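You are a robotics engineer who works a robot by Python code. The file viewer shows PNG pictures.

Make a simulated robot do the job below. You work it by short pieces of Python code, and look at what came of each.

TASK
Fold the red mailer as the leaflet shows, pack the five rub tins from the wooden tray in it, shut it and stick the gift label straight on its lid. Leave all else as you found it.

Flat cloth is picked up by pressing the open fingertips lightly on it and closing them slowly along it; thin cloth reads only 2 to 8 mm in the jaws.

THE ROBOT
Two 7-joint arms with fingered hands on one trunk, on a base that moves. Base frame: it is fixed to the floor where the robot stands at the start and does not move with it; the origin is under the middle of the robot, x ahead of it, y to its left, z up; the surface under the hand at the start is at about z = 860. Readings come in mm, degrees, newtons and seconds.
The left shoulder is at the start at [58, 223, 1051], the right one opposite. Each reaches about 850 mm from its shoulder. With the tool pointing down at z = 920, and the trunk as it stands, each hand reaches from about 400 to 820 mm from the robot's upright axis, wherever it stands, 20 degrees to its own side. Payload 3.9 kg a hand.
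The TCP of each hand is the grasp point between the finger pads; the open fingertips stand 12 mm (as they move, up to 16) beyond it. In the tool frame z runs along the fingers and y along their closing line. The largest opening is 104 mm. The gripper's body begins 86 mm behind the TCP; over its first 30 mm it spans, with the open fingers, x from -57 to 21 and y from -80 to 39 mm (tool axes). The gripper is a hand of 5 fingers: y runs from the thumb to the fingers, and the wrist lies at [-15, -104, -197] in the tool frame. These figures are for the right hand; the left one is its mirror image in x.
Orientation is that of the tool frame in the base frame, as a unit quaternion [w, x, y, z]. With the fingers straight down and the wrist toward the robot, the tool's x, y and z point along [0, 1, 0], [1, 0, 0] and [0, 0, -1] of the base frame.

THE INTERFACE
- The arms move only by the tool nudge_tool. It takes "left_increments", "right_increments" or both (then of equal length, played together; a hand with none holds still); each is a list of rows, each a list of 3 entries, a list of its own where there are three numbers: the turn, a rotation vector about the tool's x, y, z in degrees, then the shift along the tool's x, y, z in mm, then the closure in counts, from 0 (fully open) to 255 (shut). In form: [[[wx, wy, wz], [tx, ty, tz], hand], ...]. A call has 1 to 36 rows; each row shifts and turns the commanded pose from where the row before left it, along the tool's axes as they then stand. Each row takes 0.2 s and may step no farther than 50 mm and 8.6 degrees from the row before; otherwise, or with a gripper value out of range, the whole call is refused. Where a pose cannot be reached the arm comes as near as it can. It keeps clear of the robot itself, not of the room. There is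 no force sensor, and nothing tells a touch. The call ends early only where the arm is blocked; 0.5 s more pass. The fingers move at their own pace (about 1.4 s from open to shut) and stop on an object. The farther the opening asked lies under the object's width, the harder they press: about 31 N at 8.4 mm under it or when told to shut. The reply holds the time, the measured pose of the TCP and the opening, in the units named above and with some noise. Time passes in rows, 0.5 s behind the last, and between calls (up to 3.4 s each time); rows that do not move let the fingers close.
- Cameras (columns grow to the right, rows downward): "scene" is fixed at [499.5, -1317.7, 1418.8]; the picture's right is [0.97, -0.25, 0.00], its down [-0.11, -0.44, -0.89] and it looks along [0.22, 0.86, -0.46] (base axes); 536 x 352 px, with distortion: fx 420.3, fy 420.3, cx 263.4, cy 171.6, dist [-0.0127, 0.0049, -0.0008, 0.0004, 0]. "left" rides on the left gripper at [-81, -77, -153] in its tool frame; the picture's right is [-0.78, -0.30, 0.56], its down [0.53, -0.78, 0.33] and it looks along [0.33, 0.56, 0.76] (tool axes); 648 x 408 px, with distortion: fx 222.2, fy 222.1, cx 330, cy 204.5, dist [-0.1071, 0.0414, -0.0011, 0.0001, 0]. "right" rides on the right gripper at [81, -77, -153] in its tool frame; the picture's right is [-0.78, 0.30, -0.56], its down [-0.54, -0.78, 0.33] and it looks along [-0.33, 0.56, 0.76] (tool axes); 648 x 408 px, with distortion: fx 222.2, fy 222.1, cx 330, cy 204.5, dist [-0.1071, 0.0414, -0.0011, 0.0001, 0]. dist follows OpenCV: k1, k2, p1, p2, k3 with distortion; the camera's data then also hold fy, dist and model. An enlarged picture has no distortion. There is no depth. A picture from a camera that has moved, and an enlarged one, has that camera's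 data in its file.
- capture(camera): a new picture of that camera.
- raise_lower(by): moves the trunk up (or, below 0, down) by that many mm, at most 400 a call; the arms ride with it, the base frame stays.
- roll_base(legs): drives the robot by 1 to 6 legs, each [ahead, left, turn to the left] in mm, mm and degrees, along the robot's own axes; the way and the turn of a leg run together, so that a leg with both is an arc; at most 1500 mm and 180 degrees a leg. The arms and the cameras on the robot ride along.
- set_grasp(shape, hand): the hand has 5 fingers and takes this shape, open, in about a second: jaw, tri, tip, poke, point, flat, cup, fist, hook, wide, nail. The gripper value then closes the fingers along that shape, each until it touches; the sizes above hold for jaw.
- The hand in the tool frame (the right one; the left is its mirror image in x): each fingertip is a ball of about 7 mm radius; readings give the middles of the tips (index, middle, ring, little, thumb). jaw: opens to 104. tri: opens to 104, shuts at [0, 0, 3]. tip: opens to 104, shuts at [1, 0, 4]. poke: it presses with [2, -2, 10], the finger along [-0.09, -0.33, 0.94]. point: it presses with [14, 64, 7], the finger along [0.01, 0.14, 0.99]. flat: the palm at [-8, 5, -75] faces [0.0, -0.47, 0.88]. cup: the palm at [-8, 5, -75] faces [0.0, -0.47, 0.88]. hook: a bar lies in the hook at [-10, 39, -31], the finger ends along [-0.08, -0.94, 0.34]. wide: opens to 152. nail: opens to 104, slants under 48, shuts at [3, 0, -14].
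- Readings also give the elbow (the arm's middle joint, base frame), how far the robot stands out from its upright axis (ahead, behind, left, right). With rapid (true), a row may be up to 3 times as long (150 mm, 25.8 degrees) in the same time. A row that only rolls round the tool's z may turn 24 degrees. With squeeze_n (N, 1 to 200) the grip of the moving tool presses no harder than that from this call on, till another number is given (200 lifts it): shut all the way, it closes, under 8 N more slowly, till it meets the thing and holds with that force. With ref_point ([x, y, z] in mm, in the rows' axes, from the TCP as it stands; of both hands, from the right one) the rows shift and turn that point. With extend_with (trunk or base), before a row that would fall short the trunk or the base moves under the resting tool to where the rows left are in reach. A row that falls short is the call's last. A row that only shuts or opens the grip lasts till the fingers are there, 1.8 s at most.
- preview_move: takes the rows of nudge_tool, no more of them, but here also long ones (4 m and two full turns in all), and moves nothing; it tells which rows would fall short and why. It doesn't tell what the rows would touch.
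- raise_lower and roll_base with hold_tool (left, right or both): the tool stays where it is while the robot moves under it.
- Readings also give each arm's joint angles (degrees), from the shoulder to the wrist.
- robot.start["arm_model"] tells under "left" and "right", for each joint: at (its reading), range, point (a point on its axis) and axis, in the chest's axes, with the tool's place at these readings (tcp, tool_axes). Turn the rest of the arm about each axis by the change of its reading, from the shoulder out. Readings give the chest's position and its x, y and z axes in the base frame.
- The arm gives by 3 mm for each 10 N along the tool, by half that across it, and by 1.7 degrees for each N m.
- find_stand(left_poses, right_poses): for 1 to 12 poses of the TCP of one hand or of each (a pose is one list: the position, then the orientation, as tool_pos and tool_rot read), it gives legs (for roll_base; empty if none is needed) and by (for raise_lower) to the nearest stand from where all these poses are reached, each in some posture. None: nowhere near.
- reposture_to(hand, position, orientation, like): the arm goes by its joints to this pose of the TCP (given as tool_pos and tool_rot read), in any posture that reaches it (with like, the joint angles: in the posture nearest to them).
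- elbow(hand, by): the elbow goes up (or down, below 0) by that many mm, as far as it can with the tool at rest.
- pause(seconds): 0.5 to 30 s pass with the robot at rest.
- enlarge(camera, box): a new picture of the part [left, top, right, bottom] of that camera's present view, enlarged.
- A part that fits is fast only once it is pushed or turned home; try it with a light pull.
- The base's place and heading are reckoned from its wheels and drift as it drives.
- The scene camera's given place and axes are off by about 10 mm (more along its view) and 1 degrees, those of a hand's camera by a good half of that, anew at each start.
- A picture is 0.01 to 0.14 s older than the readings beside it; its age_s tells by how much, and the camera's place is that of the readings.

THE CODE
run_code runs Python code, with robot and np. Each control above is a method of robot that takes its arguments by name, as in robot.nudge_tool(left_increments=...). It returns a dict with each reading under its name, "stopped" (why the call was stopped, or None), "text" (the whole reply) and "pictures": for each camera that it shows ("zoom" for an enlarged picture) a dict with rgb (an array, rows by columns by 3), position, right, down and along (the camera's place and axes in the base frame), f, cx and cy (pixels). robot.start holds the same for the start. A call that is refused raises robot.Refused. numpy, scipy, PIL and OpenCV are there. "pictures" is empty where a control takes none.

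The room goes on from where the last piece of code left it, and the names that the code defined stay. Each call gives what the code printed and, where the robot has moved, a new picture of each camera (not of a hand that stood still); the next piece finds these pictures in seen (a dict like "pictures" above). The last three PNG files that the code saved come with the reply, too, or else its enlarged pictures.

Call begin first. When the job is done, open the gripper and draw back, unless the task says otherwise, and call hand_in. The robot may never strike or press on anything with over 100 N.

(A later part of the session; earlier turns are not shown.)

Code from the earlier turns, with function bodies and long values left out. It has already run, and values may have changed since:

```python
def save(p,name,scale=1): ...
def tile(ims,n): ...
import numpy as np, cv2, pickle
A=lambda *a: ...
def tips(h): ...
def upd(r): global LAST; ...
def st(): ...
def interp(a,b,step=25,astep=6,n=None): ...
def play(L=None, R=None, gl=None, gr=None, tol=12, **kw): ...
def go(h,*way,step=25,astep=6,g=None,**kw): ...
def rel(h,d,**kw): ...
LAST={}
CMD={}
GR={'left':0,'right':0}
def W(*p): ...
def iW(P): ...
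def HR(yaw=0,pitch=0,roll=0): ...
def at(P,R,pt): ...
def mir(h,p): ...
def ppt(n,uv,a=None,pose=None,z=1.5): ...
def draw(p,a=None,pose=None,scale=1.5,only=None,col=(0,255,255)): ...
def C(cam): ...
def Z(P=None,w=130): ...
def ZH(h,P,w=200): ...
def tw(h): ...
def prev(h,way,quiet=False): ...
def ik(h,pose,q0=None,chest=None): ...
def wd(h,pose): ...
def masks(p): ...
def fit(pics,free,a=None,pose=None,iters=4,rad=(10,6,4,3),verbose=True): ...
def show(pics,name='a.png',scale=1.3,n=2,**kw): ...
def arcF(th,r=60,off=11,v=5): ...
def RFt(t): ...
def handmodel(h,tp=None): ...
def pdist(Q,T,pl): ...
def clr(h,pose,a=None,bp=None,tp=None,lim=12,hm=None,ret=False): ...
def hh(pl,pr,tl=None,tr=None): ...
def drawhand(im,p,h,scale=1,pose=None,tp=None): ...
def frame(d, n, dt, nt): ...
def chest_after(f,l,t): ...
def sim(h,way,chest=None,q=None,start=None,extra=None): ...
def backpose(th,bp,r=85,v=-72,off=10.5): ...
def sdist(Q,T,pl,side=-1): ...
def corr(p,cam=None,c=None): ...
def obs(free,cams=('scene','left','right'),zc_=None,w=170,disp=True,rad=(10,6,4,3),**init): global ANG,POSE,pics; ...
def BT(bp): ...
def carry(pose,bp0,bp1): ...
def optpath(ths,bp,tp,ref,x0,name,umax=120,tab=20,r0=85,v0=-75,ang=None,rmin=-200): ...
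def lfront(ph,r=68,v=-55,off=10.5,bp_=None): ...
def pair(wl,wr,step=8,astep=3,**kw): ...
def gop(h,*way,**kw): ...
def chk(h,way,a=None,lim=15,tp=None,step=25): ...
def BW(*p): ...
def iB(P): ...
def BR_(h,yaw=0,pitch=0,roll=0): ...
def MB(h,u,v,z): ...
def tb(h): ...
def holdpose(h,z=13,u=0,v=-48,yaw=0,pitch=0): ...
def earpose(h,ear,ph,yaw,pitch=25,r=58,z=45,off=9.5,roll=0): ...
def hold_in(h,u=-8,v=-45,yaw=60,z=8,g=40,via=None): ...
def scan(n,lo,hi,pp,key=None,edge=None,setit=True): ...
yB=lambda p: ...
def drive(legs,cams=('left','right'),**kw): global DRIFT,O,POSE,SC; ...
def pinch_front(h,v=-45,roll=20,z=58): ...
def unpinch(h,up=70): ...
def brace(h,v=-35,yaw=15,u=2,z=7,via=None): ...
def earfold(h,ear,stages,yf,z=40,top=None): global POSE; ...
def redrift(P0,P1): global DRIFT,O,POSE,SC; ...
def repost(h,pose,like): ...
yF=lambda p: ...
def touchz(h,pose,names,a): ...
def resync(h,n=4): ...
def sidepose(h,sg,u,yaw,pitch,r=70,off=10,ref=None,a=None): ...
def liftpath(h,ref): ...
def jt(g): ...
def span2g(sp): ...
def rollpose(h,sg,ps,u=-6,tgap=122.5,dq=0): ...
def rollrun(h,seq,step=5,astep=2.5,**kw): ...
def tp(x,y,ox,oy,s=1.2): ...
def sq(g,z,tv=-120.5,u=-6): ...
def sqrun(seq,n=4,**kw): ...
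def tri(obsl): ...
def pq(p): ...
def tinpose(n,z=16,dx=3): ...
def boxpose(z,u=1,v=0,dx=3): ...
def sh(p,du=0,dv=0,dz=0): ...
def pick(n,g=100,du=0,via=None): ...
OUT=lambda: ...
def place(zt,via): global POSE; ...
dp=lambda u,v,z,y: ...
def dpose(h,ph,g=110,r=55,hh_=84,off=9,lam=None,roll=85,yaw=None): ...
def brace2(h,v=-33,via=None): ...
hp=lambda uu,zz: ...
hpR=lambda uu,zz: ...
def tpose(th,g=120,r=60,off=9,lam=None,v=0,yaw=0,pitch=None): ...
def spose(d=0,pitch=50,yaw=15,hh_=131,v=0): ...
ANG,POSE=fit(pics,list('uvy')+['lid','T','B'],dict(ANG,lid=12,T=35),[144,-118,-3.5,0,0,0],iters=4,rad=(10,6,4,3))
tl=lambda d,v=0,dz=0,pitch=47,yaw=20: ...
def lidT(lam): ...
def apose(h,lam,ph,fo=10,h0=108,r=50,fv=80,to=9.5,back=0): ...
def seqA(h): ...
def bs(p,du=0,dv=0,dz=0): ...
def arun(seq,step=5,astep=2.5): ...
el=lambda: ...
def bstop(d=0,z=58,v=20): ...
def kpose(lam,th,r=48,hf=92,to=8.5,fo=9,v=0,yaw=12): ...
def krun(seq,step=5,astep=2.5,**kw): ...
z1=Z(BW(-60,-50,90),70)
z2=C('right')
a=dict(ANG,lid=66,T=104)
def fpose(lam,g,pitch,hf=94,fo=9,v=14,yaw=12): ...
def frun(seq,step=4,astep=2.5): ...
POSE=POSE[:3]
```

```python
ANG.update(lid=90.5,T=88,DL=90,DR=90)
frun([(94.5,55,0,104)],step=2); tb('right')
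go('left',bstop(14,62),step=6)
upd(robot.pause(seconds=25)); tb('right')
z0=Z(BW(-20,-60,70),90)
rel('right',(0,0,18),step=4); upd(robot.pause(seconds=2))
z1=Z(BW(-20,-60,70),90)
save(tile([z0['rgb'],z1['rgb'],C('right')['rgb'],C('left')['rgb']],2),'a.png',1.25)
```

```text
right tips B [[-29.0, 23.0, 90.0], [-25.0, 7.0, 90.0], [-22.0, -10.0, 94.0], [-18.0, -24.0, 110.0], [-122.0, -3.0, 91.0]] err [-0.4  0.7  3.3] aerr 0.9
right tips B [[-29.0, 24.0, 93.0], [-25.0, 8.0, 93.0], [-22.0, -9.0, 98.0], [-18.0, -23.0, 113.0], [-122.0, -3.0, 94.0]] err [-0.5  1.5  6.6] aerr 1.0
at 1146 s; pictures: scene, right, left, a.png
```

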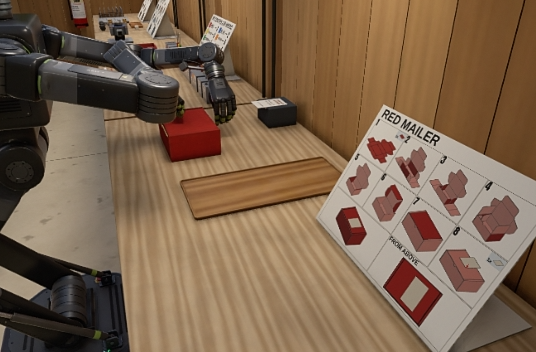

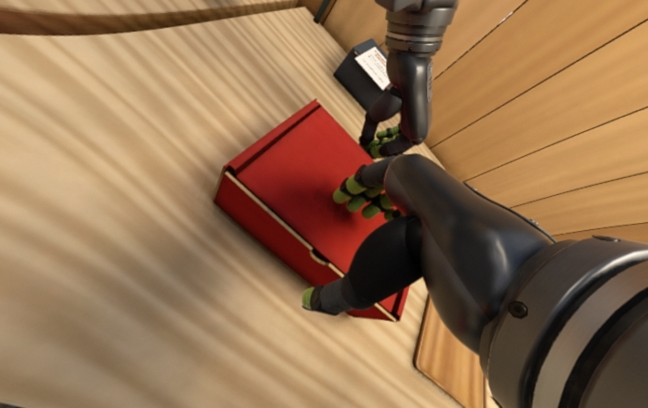

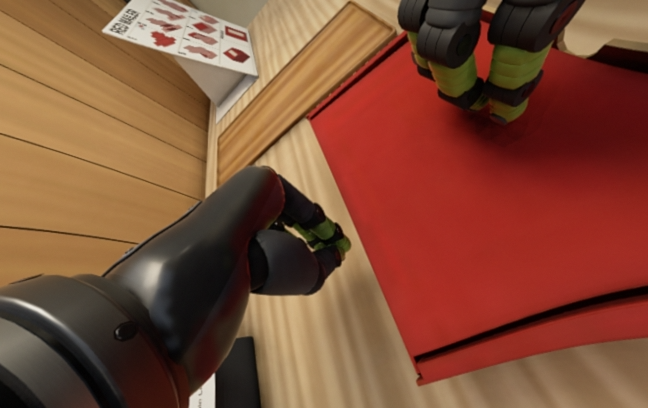

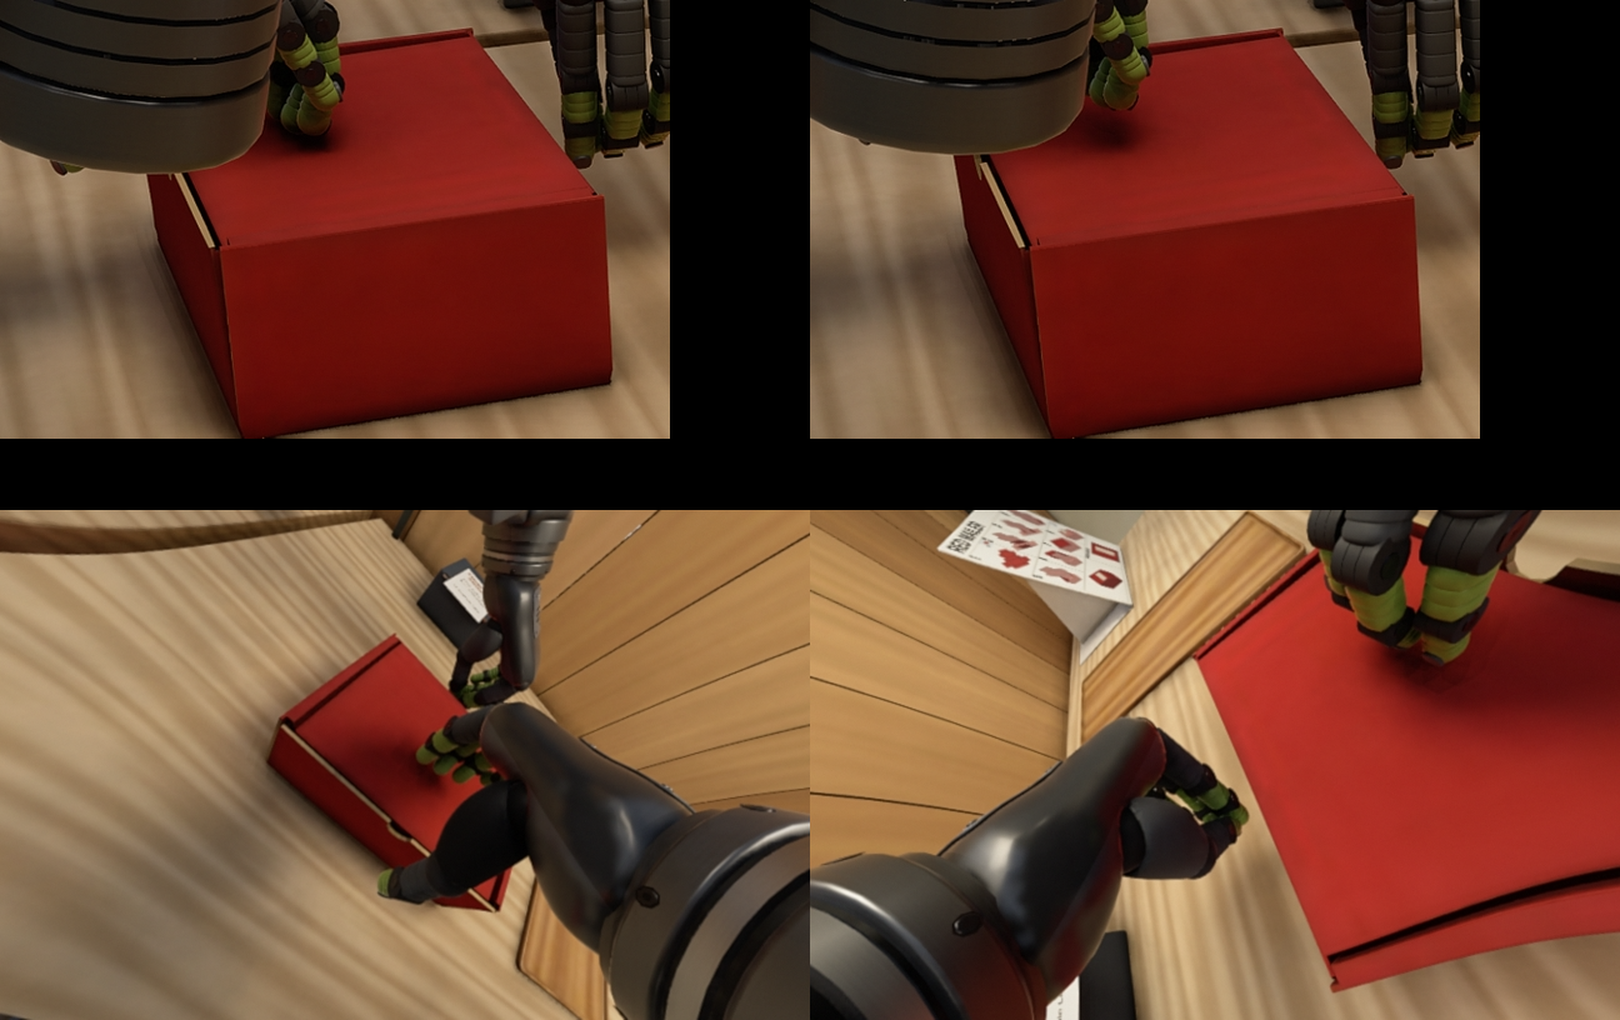

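```python
wl=[bstop(14,170,40),(W(250,60,200),HR(-45,10,0)),(W(270,60,190),HR(-10,15,0))]
sim('left',wl)
wr=[(BW(-70,0,170),BR_('right',12,0,0)),(W(120,-300,200),HR(15,5,0))]
sim('right',wr)
gop('right',*wr,step=25); gop('left',*wl,g=60,step=25); st()
zl1=ZH('left',W(445,-17,70),170); zl2=Z(W(445,-17,70),70); zl3=ZH('right',W(445,-17,70),90)
lf=robot.enlarge(camera='scene',box=[325,195,525,335])['pictures']['zoom']
save(tile([zl1['rgb'],zl2['rgb'],zl3['rgb'],lf['rgb']],2),'a.png',1.25)
```

```text
[ 80  17 -59  61  95 -85 -51] e 0.0 wd 564 elb [ 16 187 283] 
[ 71  45 -52  92  80 -66  -6] e 0.0 wd 468 elb [-66 329 263] 
[ 67  42 -53 103  41 -73  41] e 0.0 wd 422 elb [-61 314 241] 
[  85   22  -77  125   53 -100   84] e 0.0 wd 325 elb [   6 -443  304] 
[ 82  59 -68 128  62 -77  52] e 0.0 wd 314 elb [-123 -610  315] 
left pos [ 705.2  179.  1048.4] err [-2.28 -0.5   0.4 ] aerr 0.2 w 80.6 jaw q [69, 44, -57, 104, 43, -72, 44]
right pos [ 597.9 -194.9 1060.4] err [-1.62  0.36  2.4 ] aerr 0.2 w 82.6 jaw q [83, 59, -68, 128, 62, -78, 53]
at 1154 s; pictures: scene, right, left, a.png
```

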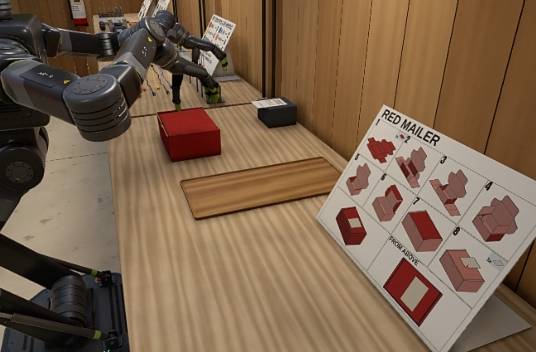

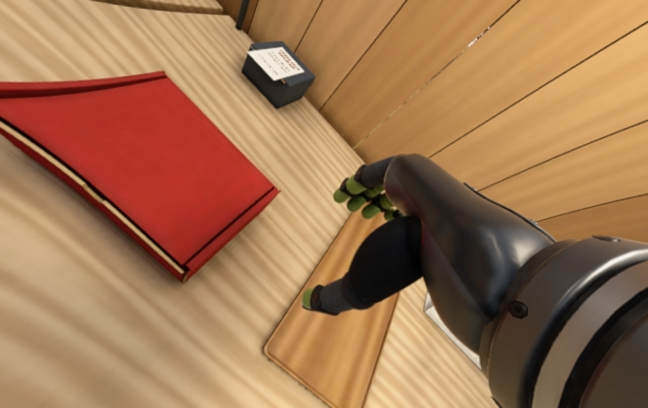

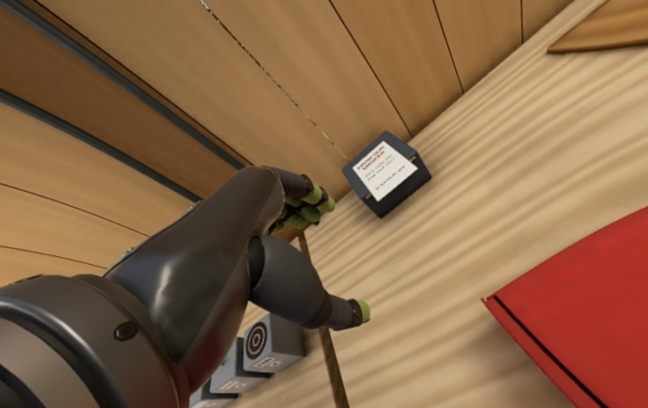

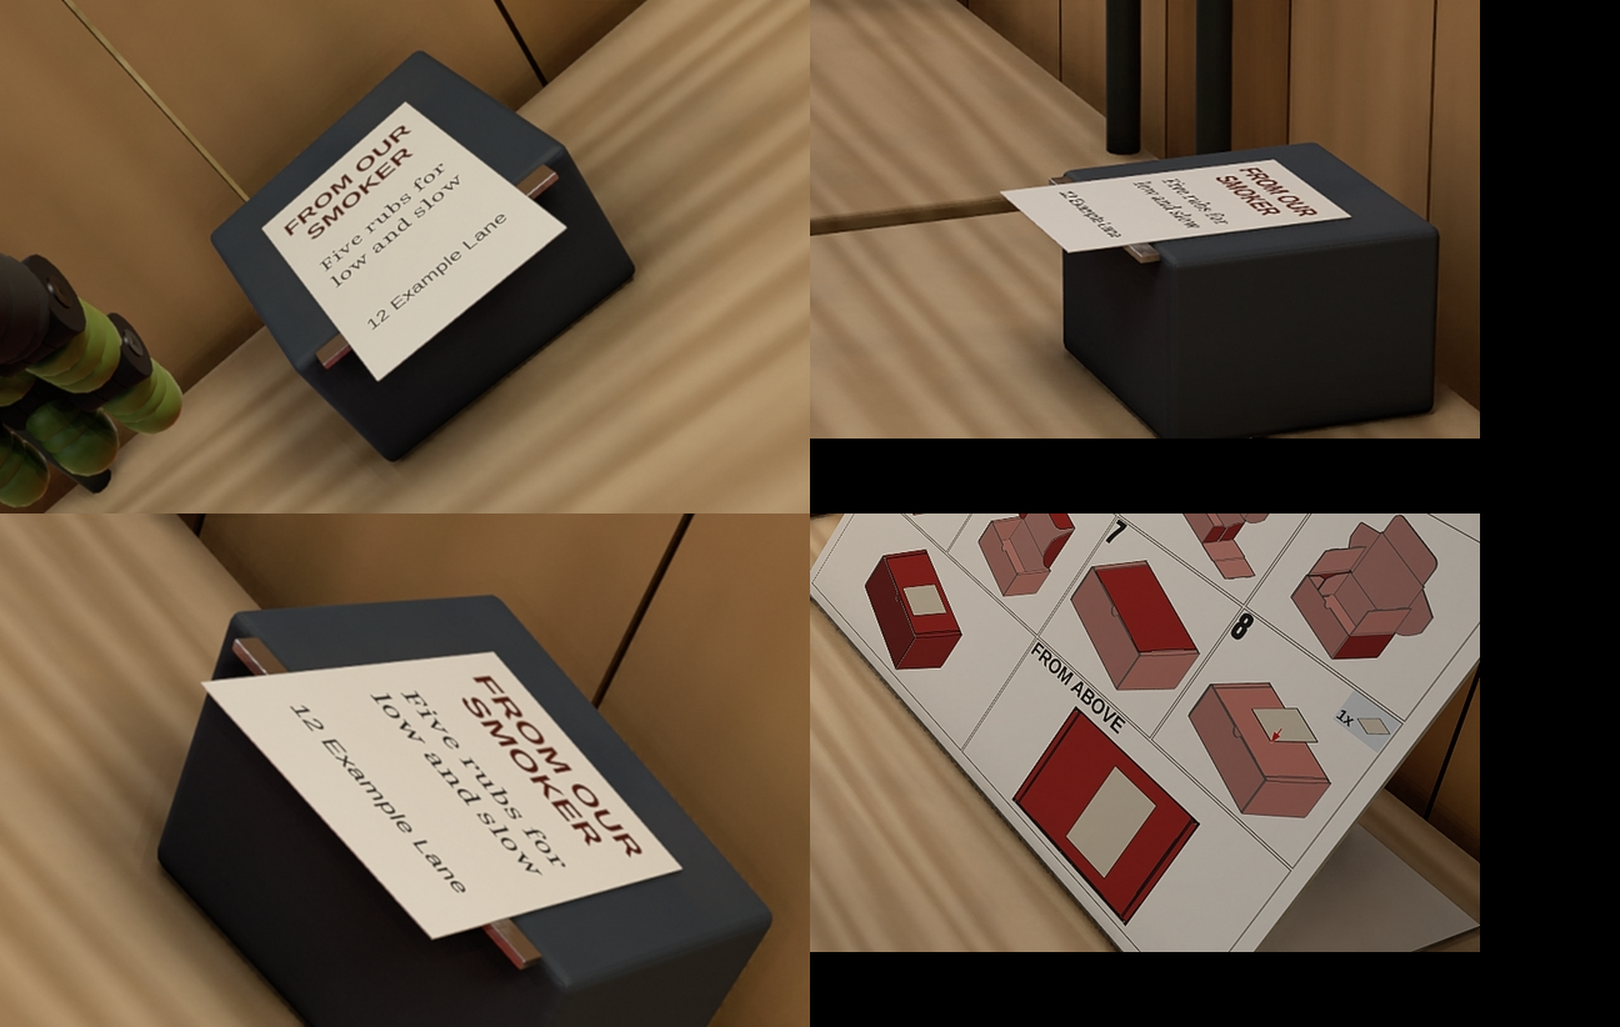

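```python
f1=lambda x,y:(x/1.25,y/1.25); f2=lambda x,y:((x-810)/1.25,y/1.25); f3=lambda x,y:(x/1.25,(y-513.75)/1.25)
cs={'FL':[(378,381),(1001,192),(202,683)],'FR':[(566,228),(1066,252),(433,939)],'BR':[(405,102),(1351,216),(682,869)],'BL':[(262,229),(1274,159),(494,652)]}
LC={}
for k,(a,b,c) in cs.items():
    X,e=tri([(zl1,f1(*a)),(zl2,f2(*b)),(zl3,f3(*c))]); X2,e2=tri([(zl1,f1(*a)),(zl3,f3(*c))]); LC[k]=iW(X2); print(k,np.round(iW(X),1),np.round(e,1),np.round(iW(X2),1),np.round(e2,1))
print([np.linalg.norm(LC[a]-LC[b]).round(1) for a,b in (('FL','FR'),('BL','BR'),('FL','BL'),('FR','BR'))])
for k,(a,c) in {'barL':((326,365),(234,648)),'barR':((557,175),(520,963))}.items():
    X2,e2=tri([(zl1,f1(*a)),(zl3,f3(*c))]); print(k,np.round(iW(X2),1),np.round(e2,1))
f4=lambda x,y:((x-810)/1.25,(y-513.75)/1.25)
src=np.float32([f4(1075,708),f4(1198,824),f4(1126,923),f4(1012,800)]); dst=np.float32([(20,20),(20+226*3,20),(20+226*3,20+157*3),(20,20+157*3)])
Hm=cv2.getPerspectiveTransform(src,dst)
save(cv2.warpPerspective(lf['rgb'],Hm,(720,520),flags=cv2.INTER_CUBIC),'a.png',1)
print(np.round((cv2.perspectiveTransform(np.float32([[f4(1115,766),f4(1155,804),f4(1104,876),f4(1066,836)]]),Hm)[0]-20)/3,1))
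```

```text
FL [396.8  14.4  77. ] [1.4 3.5 7.2] [399.3  15.3  73.8] [0.9 1.2]
FR [395.  -61.5  77.4] [2.3 3.6 7.9] [398.  -61.4  73.9] [1.4 1.9]
BR [508.6 -63.6  77.9] [1.7 4.4 7.7] [512.8 -63.5  74.2] [1.5 2.1]
BL [509.9  12.3  77.6] [1.7 3.8 7.3] [514.8  13.3  73.7] [0.6 0.9]
[np.float64(76.7), np.float64(76.8), np.float64(115.4), np.float64(114.8)]
barL [424.4  26.4  71.2] [2.2 3.2]
barR [420.5 -73.6  73.2] [2.  2.7]
[[ 94.6  19.9]
 [167.5  19.5]
 [168.1 135.4]
 [ 94.7 135.7]]
at 1154 s; pictures: a.png
```

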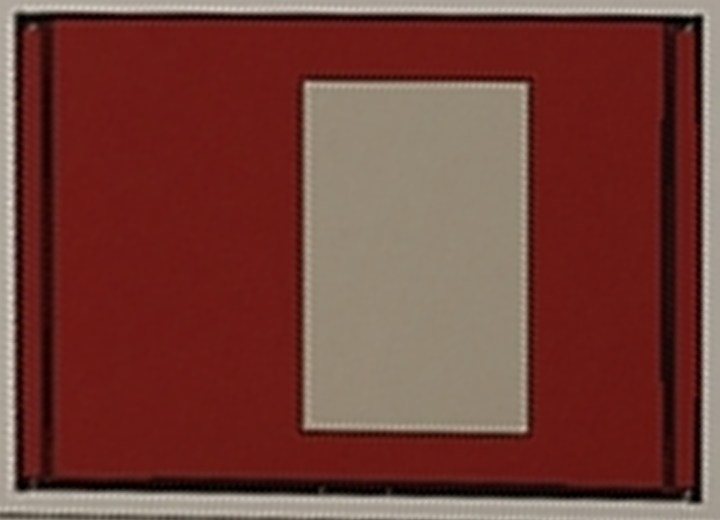

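```python
lf2=robot.enlarge(camera='scene',box=[360,252,470,326])['pictures']['zoom']
save(lf2,'a.png',2.5); print(lf2['rgb'].shape)
```

```text
(351, 536, 3)
at 1154 s; pictures: a.png
```

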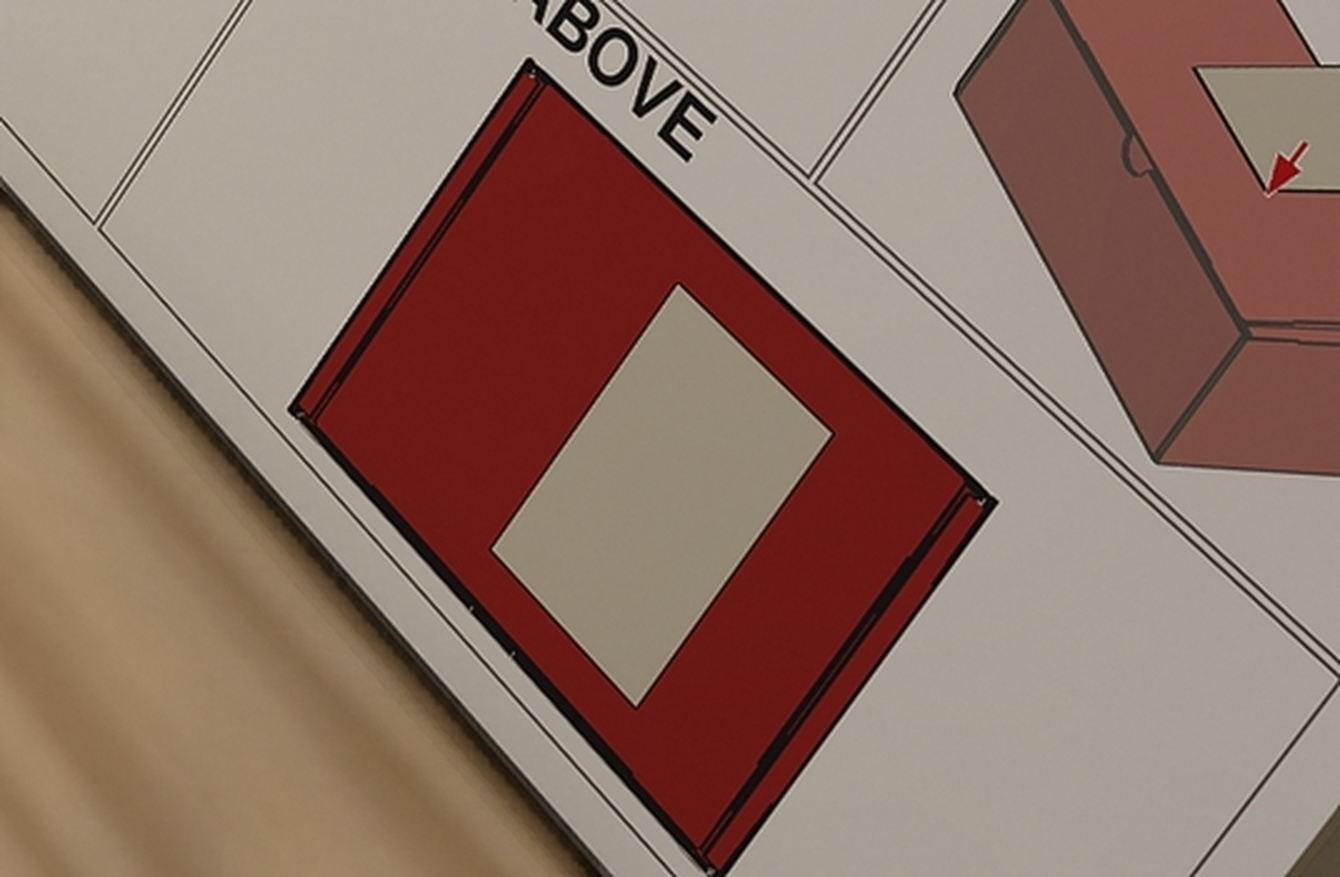

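```python
src=np.float32([(529,59),(997,502),(718,882),(289,409)]); dst=np.float32([(78.5,114.5),(78.5,-114.5),(-78.5,-114.5),(-78.5,114.5)])
Hm=cv2.getPerspectiveTransform(src,dst)
q=cv2.perspectiveTransform(np.float32([[(678,284),(833,434),(636,708),(492,549),(471,608),(513,653)]]),Hm)[0]
print(np.round(q,1),q[:4].mean(0))
dst2=np.float32([(20,20),(20+229*4,20),(20+229*4,20+157*4),(20,20+157*4)])
save(cv2.warpPerspective(lf2['rgb'],cv2.getPerspectiveTransform(src/2.5,dst2),(960,670),flags=cv2.INTER_CUBIC),'a.png',1)
```

```text
[[ 57.1  18. ]
 [ 57.1 -57.5]
 [-58.4 -57.6]
 [-57.6  17.8]
 [-78.1  11.5]
 [-77.8 -10.7]] [ -0.49 -19.82]
at 1154 s; pictures: a.png
```

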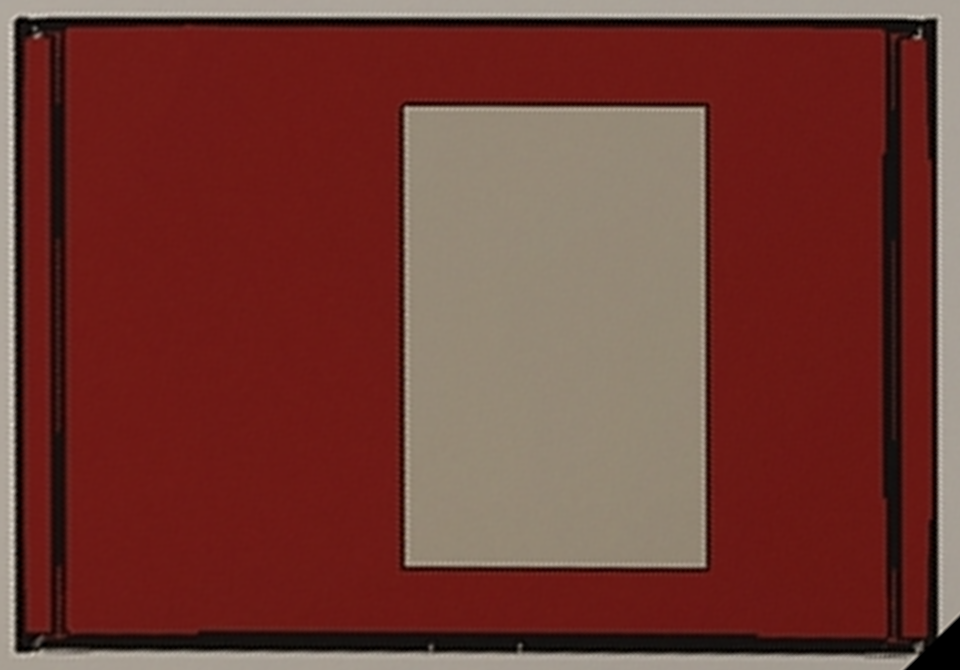

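```python
POSE=(131.5,-116.0,-1.1)
pp=lambda du,z: (BW(93.5+du,0,z),BR_('left',87,0,0))
wl=[(BW(125,60,180),BR_('left',70,0,0)),pp(16,130),pp(14,52)]
chk('left',wl,lim=25,tp=mir('left',jt(60))); sim('left',wl+[pp(-120,52)])
gop('right',(W(90,-400,210),HR(15,5,0)),step=25)
gop('left',*wl,step=22)
go('left',pp(2,52),step=4); go('left',pp(-120,52),step=6)
go('left',pp(-100,56),pp(-95,140),step=15)
POSE=(POSE[0]-120,POSE[1]+2,POSE[2])
gop('left',(W(150,90,190),HR(-35,15,0)),step=25)
obs(list('uvy'),disp=True); POSE=POSE[:3]; st()
```

```text
left min clearances {'B': (13, 'thumb2', 14), 'lid': (13, 'thumb2', 14)}
[ 79  22 -57  69  86 -79 -30] e 0.0 wd 543 elb [  6 213 278] 
[ 76  13 -59  60  89 -80 -47] e 0.0 wd 566 elb [ 15 162 259] 
[ 69  12 -61  58  87 -73 -52] e 0.0 wd 571 elb [  3 160 222] 
[ 59  27 -63  98  80 -71 -27] e 0.0 wd 442 elb [-40 241 185] 
fit {'u': '12.9(0.1)', 'v': '-113.6(0.1)', 'y': '-0.9(0.1)'} n 338 med 1.05
left pos [ 582.4  194.6 1048.2] err [-2.44 -1.02  0.2 ] aerr 0.3 w 80.0 jaw q [58, 66, -46, 122, 70, -57, 18]
right pos [ 580.1 -298.8 1069.3] err [-1.03 -0.77  1.3 ] aerr 0.2 w 82.6 jaw q [80, 80, -64, 130, 74, -68, 37]
at 1171 s; pictures: scene, right, left, a.png
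```

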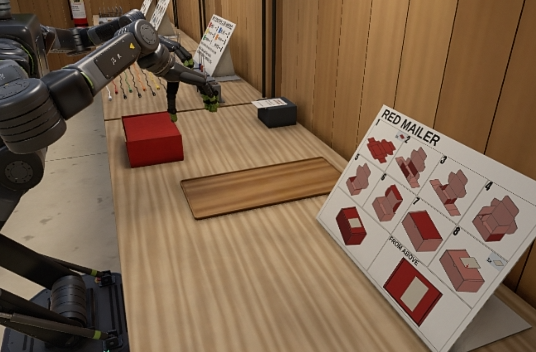

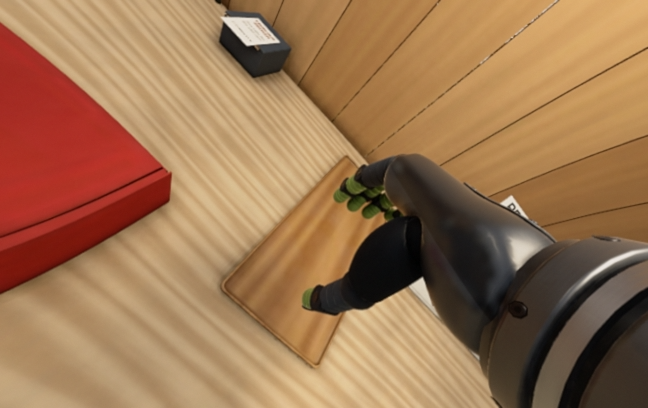

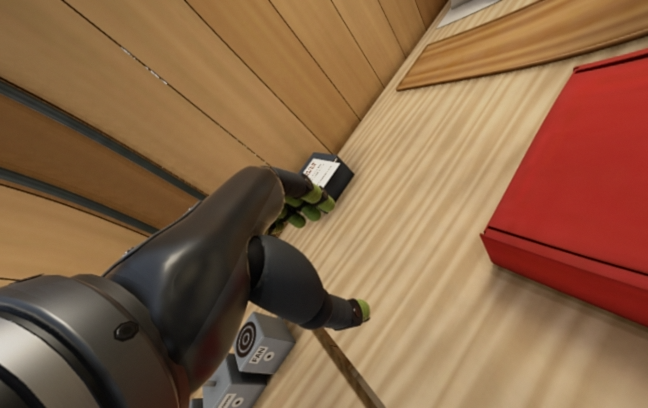

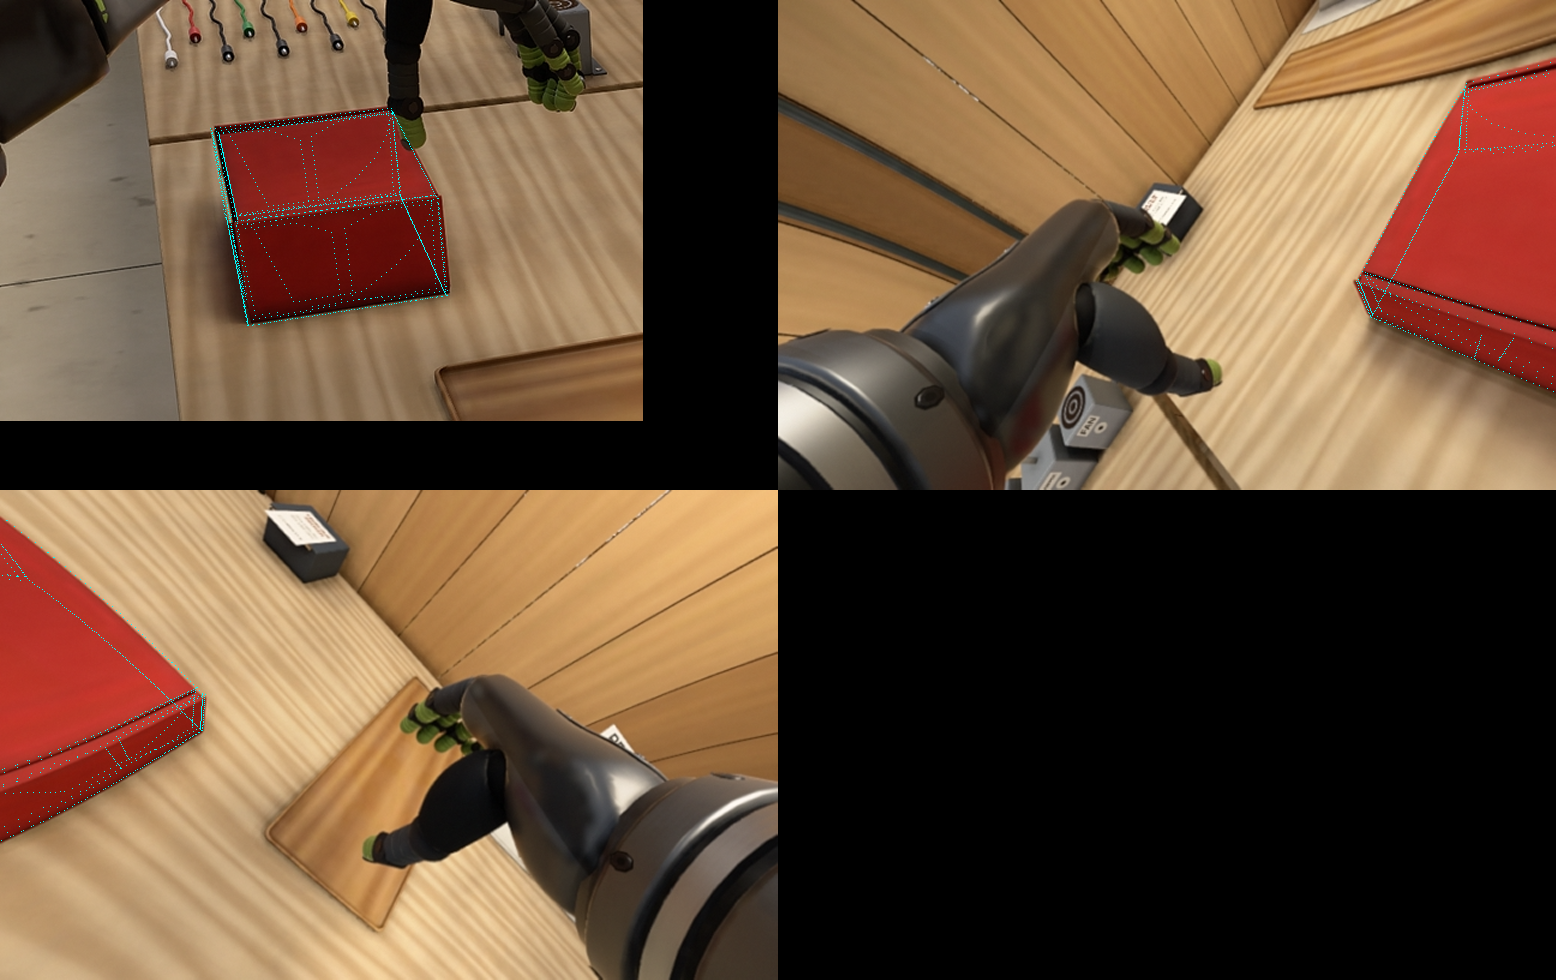

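```python
LY=-1.0
lp=lambda u,z,p=65,v=-23,yaw=LY: (W(u,v,z),HR(yaw,p,0))
wl=[(W(280,30,185),HR(-15,35,0)),lp(350,130,55,-15),lp(368,80)]
chk('left',wl+[lp(410,78)],lim=45,tp=mir('left',jt(165))); sim('left',wl+[lp(410,78)])
hm=handmodel('left'); print(type(hm),[ (type(x), getattr(x,'shape',None)) for x in hm] if isinstance(hm,tuple) else len(hm))
for p in (lp(368,80),lp(410,78)):
    print('wrist',np.round(iW(p[0]+p[1]@A(15,-104,-197))),'cam',np.round(iW(p[0]+p[1]@A(-81,-77,-153))))
gop('left',*wl[:2],g=165,step=20); el(); st()
save(tile([Z(W(250,-20,80),190)['rgb'],C('left')['rgb']],2),'a.png',1.3)
```

```text
left min clearances {'B': (6, 'wrist', 11), 'BL': (7, 'wrist', 11), 'lid': (7, 'wrist', 11), 'DL': (9, 'wrist', 11), 'L': (5, 'wrist', 11), 'L2': (9, 'wrist', 11), 'L3': (10, 'wrist', 11), 'floor': (43, 'wrist', 12), 'table': (25, 'wrist', 14)}
[ 50  41 -45 110  20 -54  44] e 0.0 wd 396 elb [-95 309 180] 
[ 38  17 -42  89 -39 -42  69] e 0.0 wd 478 elb [-100  191   92] 
[ 37  14 -47  72 -76 -38 106] e 0.0 wd 533 elb [-101  171   85] 
[ 44  10 -49  58 -81 -36 116] e 0.0 wd 570 elb [-70 150 109] 
<class 'tuple'> [(<class 'numpy.ndarray'>, (139, 3)), (<class 'numpy.ndarray'>, (139,)), (<class 'list'>, None)]
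wrist [146.  -4.  69.] cam [ 195. -101.   75.]
wrist [188.  -4.  67.] cam [ 237. -101.   73.]
elbows [-99. 195.  92.] [-235. -655.  331.]
left pos [794.  113.1 986.9] err [-1.51 -1.02 -1.1 ] aerr 0.3 w 37.8 jaw q [38, 18, -43, 90, -39, -44, 70]
right pos [ 580.9 -299.1 1069.4] err [-0.23 -1.07  1.4 ] aerr 0.2 w 82.6 jaw q [79, 80, -64, 130, 74, -68, 37]
at 1175 s; pictures: scene, left, a.png
```

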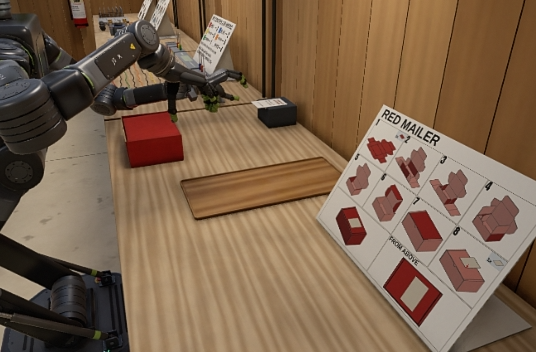

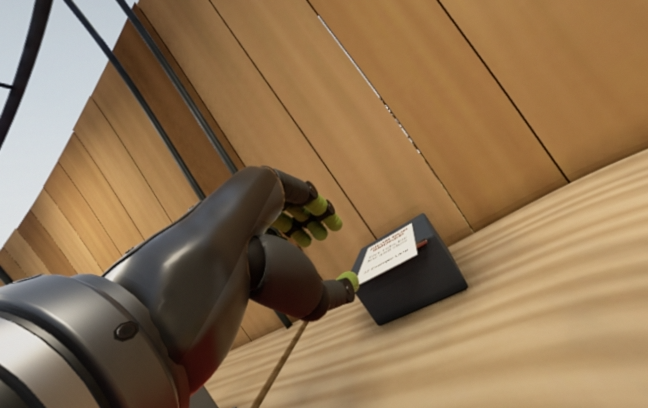

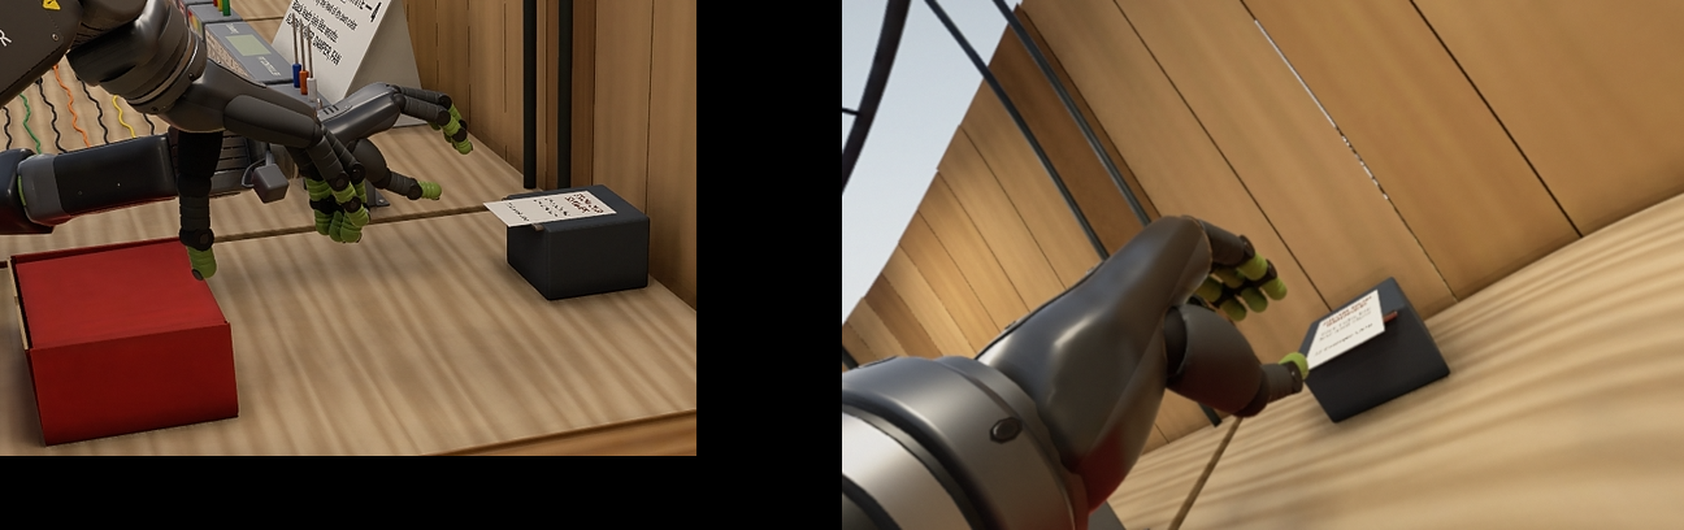

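```python
lp=lambda u,z,p=65,v=-24,yaw=-12: (W(u,v,z),HR(yaw,p,0))
def fore(pose,elb):
    w=iW(pose[0]+pose[1]@A(15,-104,-197)); c=iW(BW(78,114,85)); d=(elb-w)/np.linalg.norm(elb-w); r=c-w; return np.round(np.linalg.norm(r-d*(r@d)))
wl=[lp(358,125,57,-15),lp(372,80,65,-16)]
chk('left',wl+[lp(410,78)],lim=45,tp=mir('left',jt(165))); sim('left',wl+[lp(410,78)])
gop('left',wl[0],step=12); upd(robot.elbow(hand='left',by=50)); el()
gop('left',wl[1],step=10); el(); print(fore(CMD['left'],iW(A(LAST['left_elbow'])))); tw('left')
gop('right',(W(200,-330,200),HR(25,10,0)),step=25)
zl1=ZH('left',W(420,-23,74),190); zl2=Z(W(410,-23,74),70); zl3=ZH('right',W(420,-23,74),110)
save(tile([zl1['rgb'],zl2['rgb'],zl3['rgb'],C('scene')['rgb']],2),'a.png',1.25)
```

```text
left min clearances {'B': (36, 'wrist', 2), 'BL': (37, 'wrist', 2), 'lid': (42, 'wrist', 2), 'L': (34, 'wrist', 2), 'L2': (37, 'wrist', 2), 'L3': (42, 'wrist', 2), 'DL': (43, 'wrist', 2), 'table': (25, 'wrist', 5)}
[ 39  23 -43  86 -37 -26  74] e 0.0 wd 490 elb [-101  220  105] 
[ 42  22 -56  71 -80 -31 124] e 0.1 wd 536 elb [-89 216 113] 
[ 49  17 -59  58 -87 -31 135] e 0.0 wd 571 elb [-60 187 132] 
elbows [-74. 260. 148.] [-233. -654.  332.]
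elbows [-85. 225. 115.] [-233. -656.  329.]
76.0
left tips W [[382.0, -25.1, 101.7], [384.7, -8.2, 101.1], [386.1, 7.2, 104.0], [379.4, 26.0, 110.9], [360.2, -15.0, 55.9]] err [-2.98 -0.73  0.5 ] aerr 0.3
at 1181 s; pictures: scene, right, left, a.png
```

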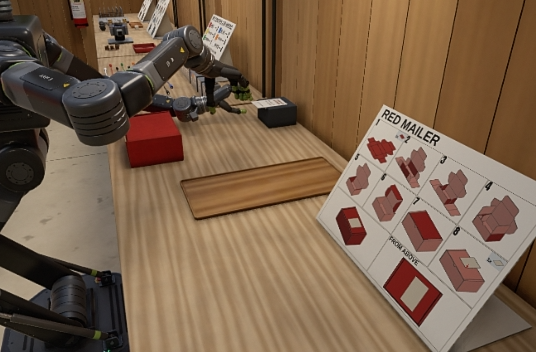

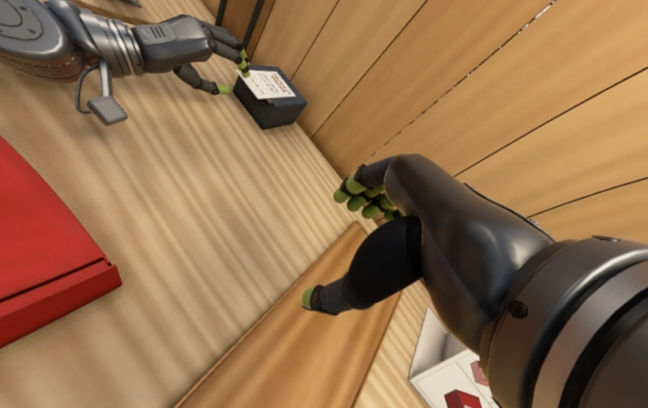

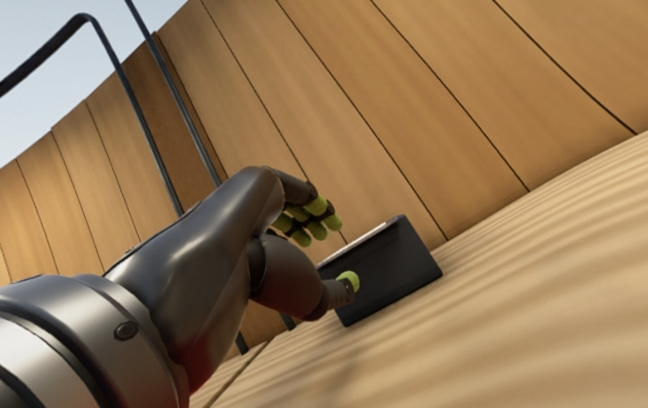

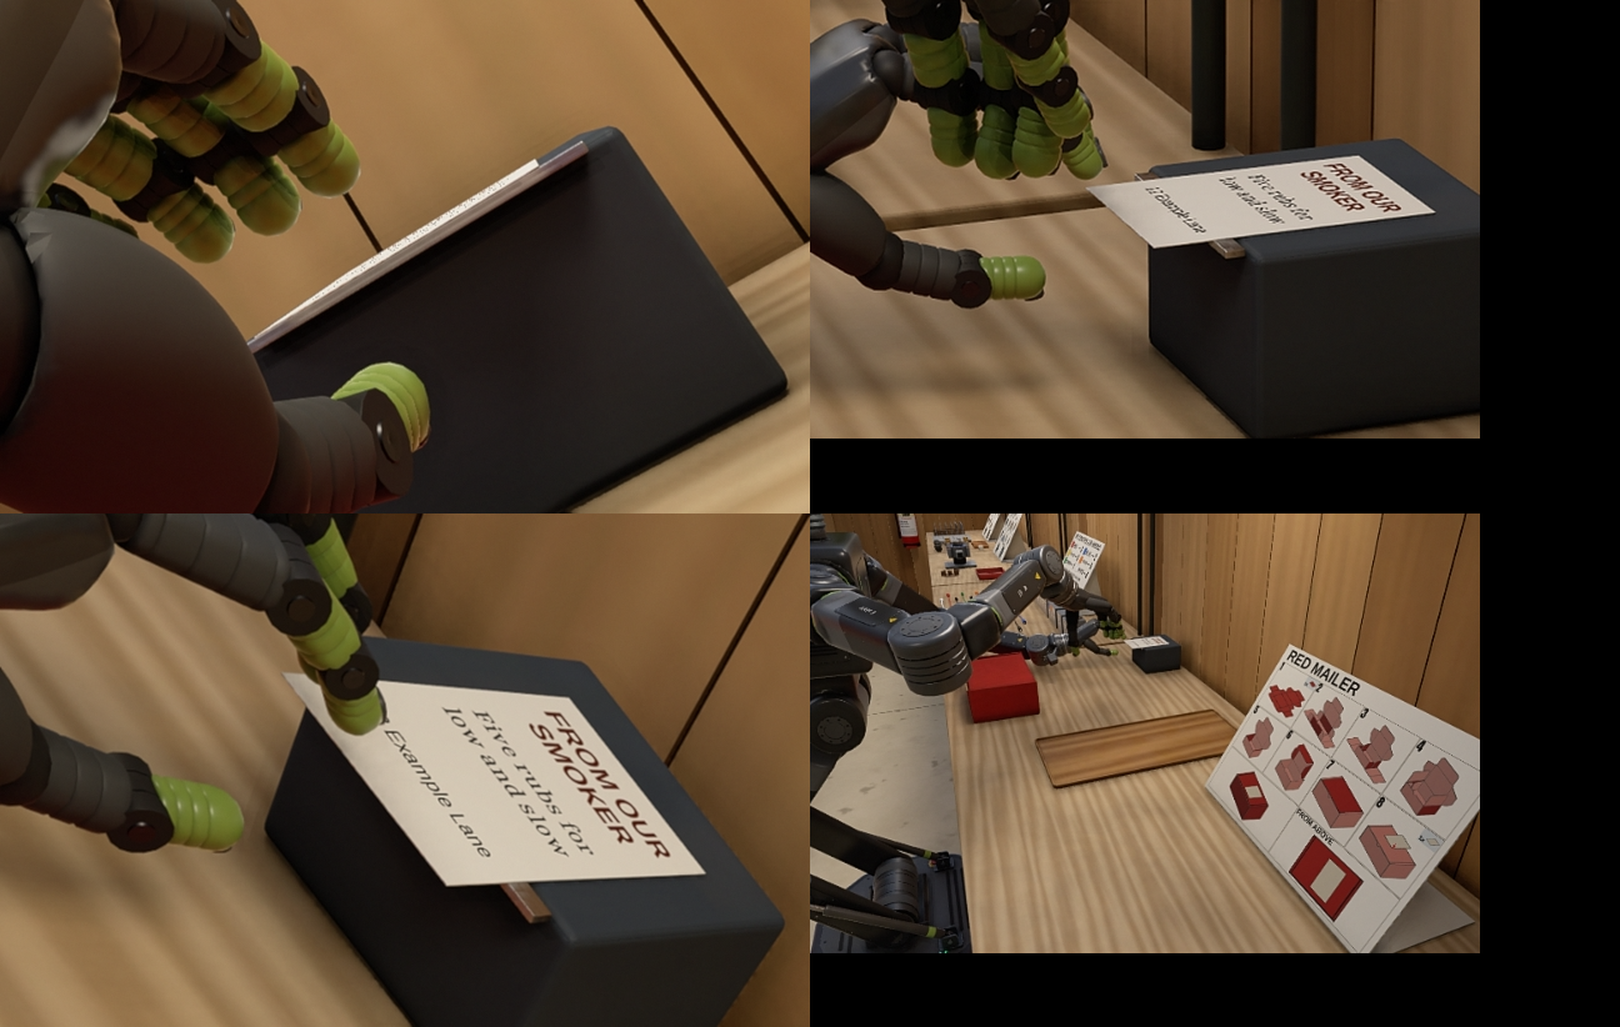

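```python
st()
for c in ['scene','left','right']:
    p=C(c); save(p['rgb'],f'{c}.png',2 if c!='scene' else 2)
import inspect
```

```text
left pos [814.6 115.3 938.7] err [-2.88 -0.33  0.7 ] aerr 0.3 w 37.8 jaw q [43, 24, -58, 74, -75, -32, 120]
right pos [ 681.8 -216.6 1059.2] err [-0.62 -0.66  1.2 ] aerr 0.2 w 82.6 jaw q [82, 60, -69, 111, 69, -60, 28]
at 1181 s; pictures: scene.png, left.png, right.png
```

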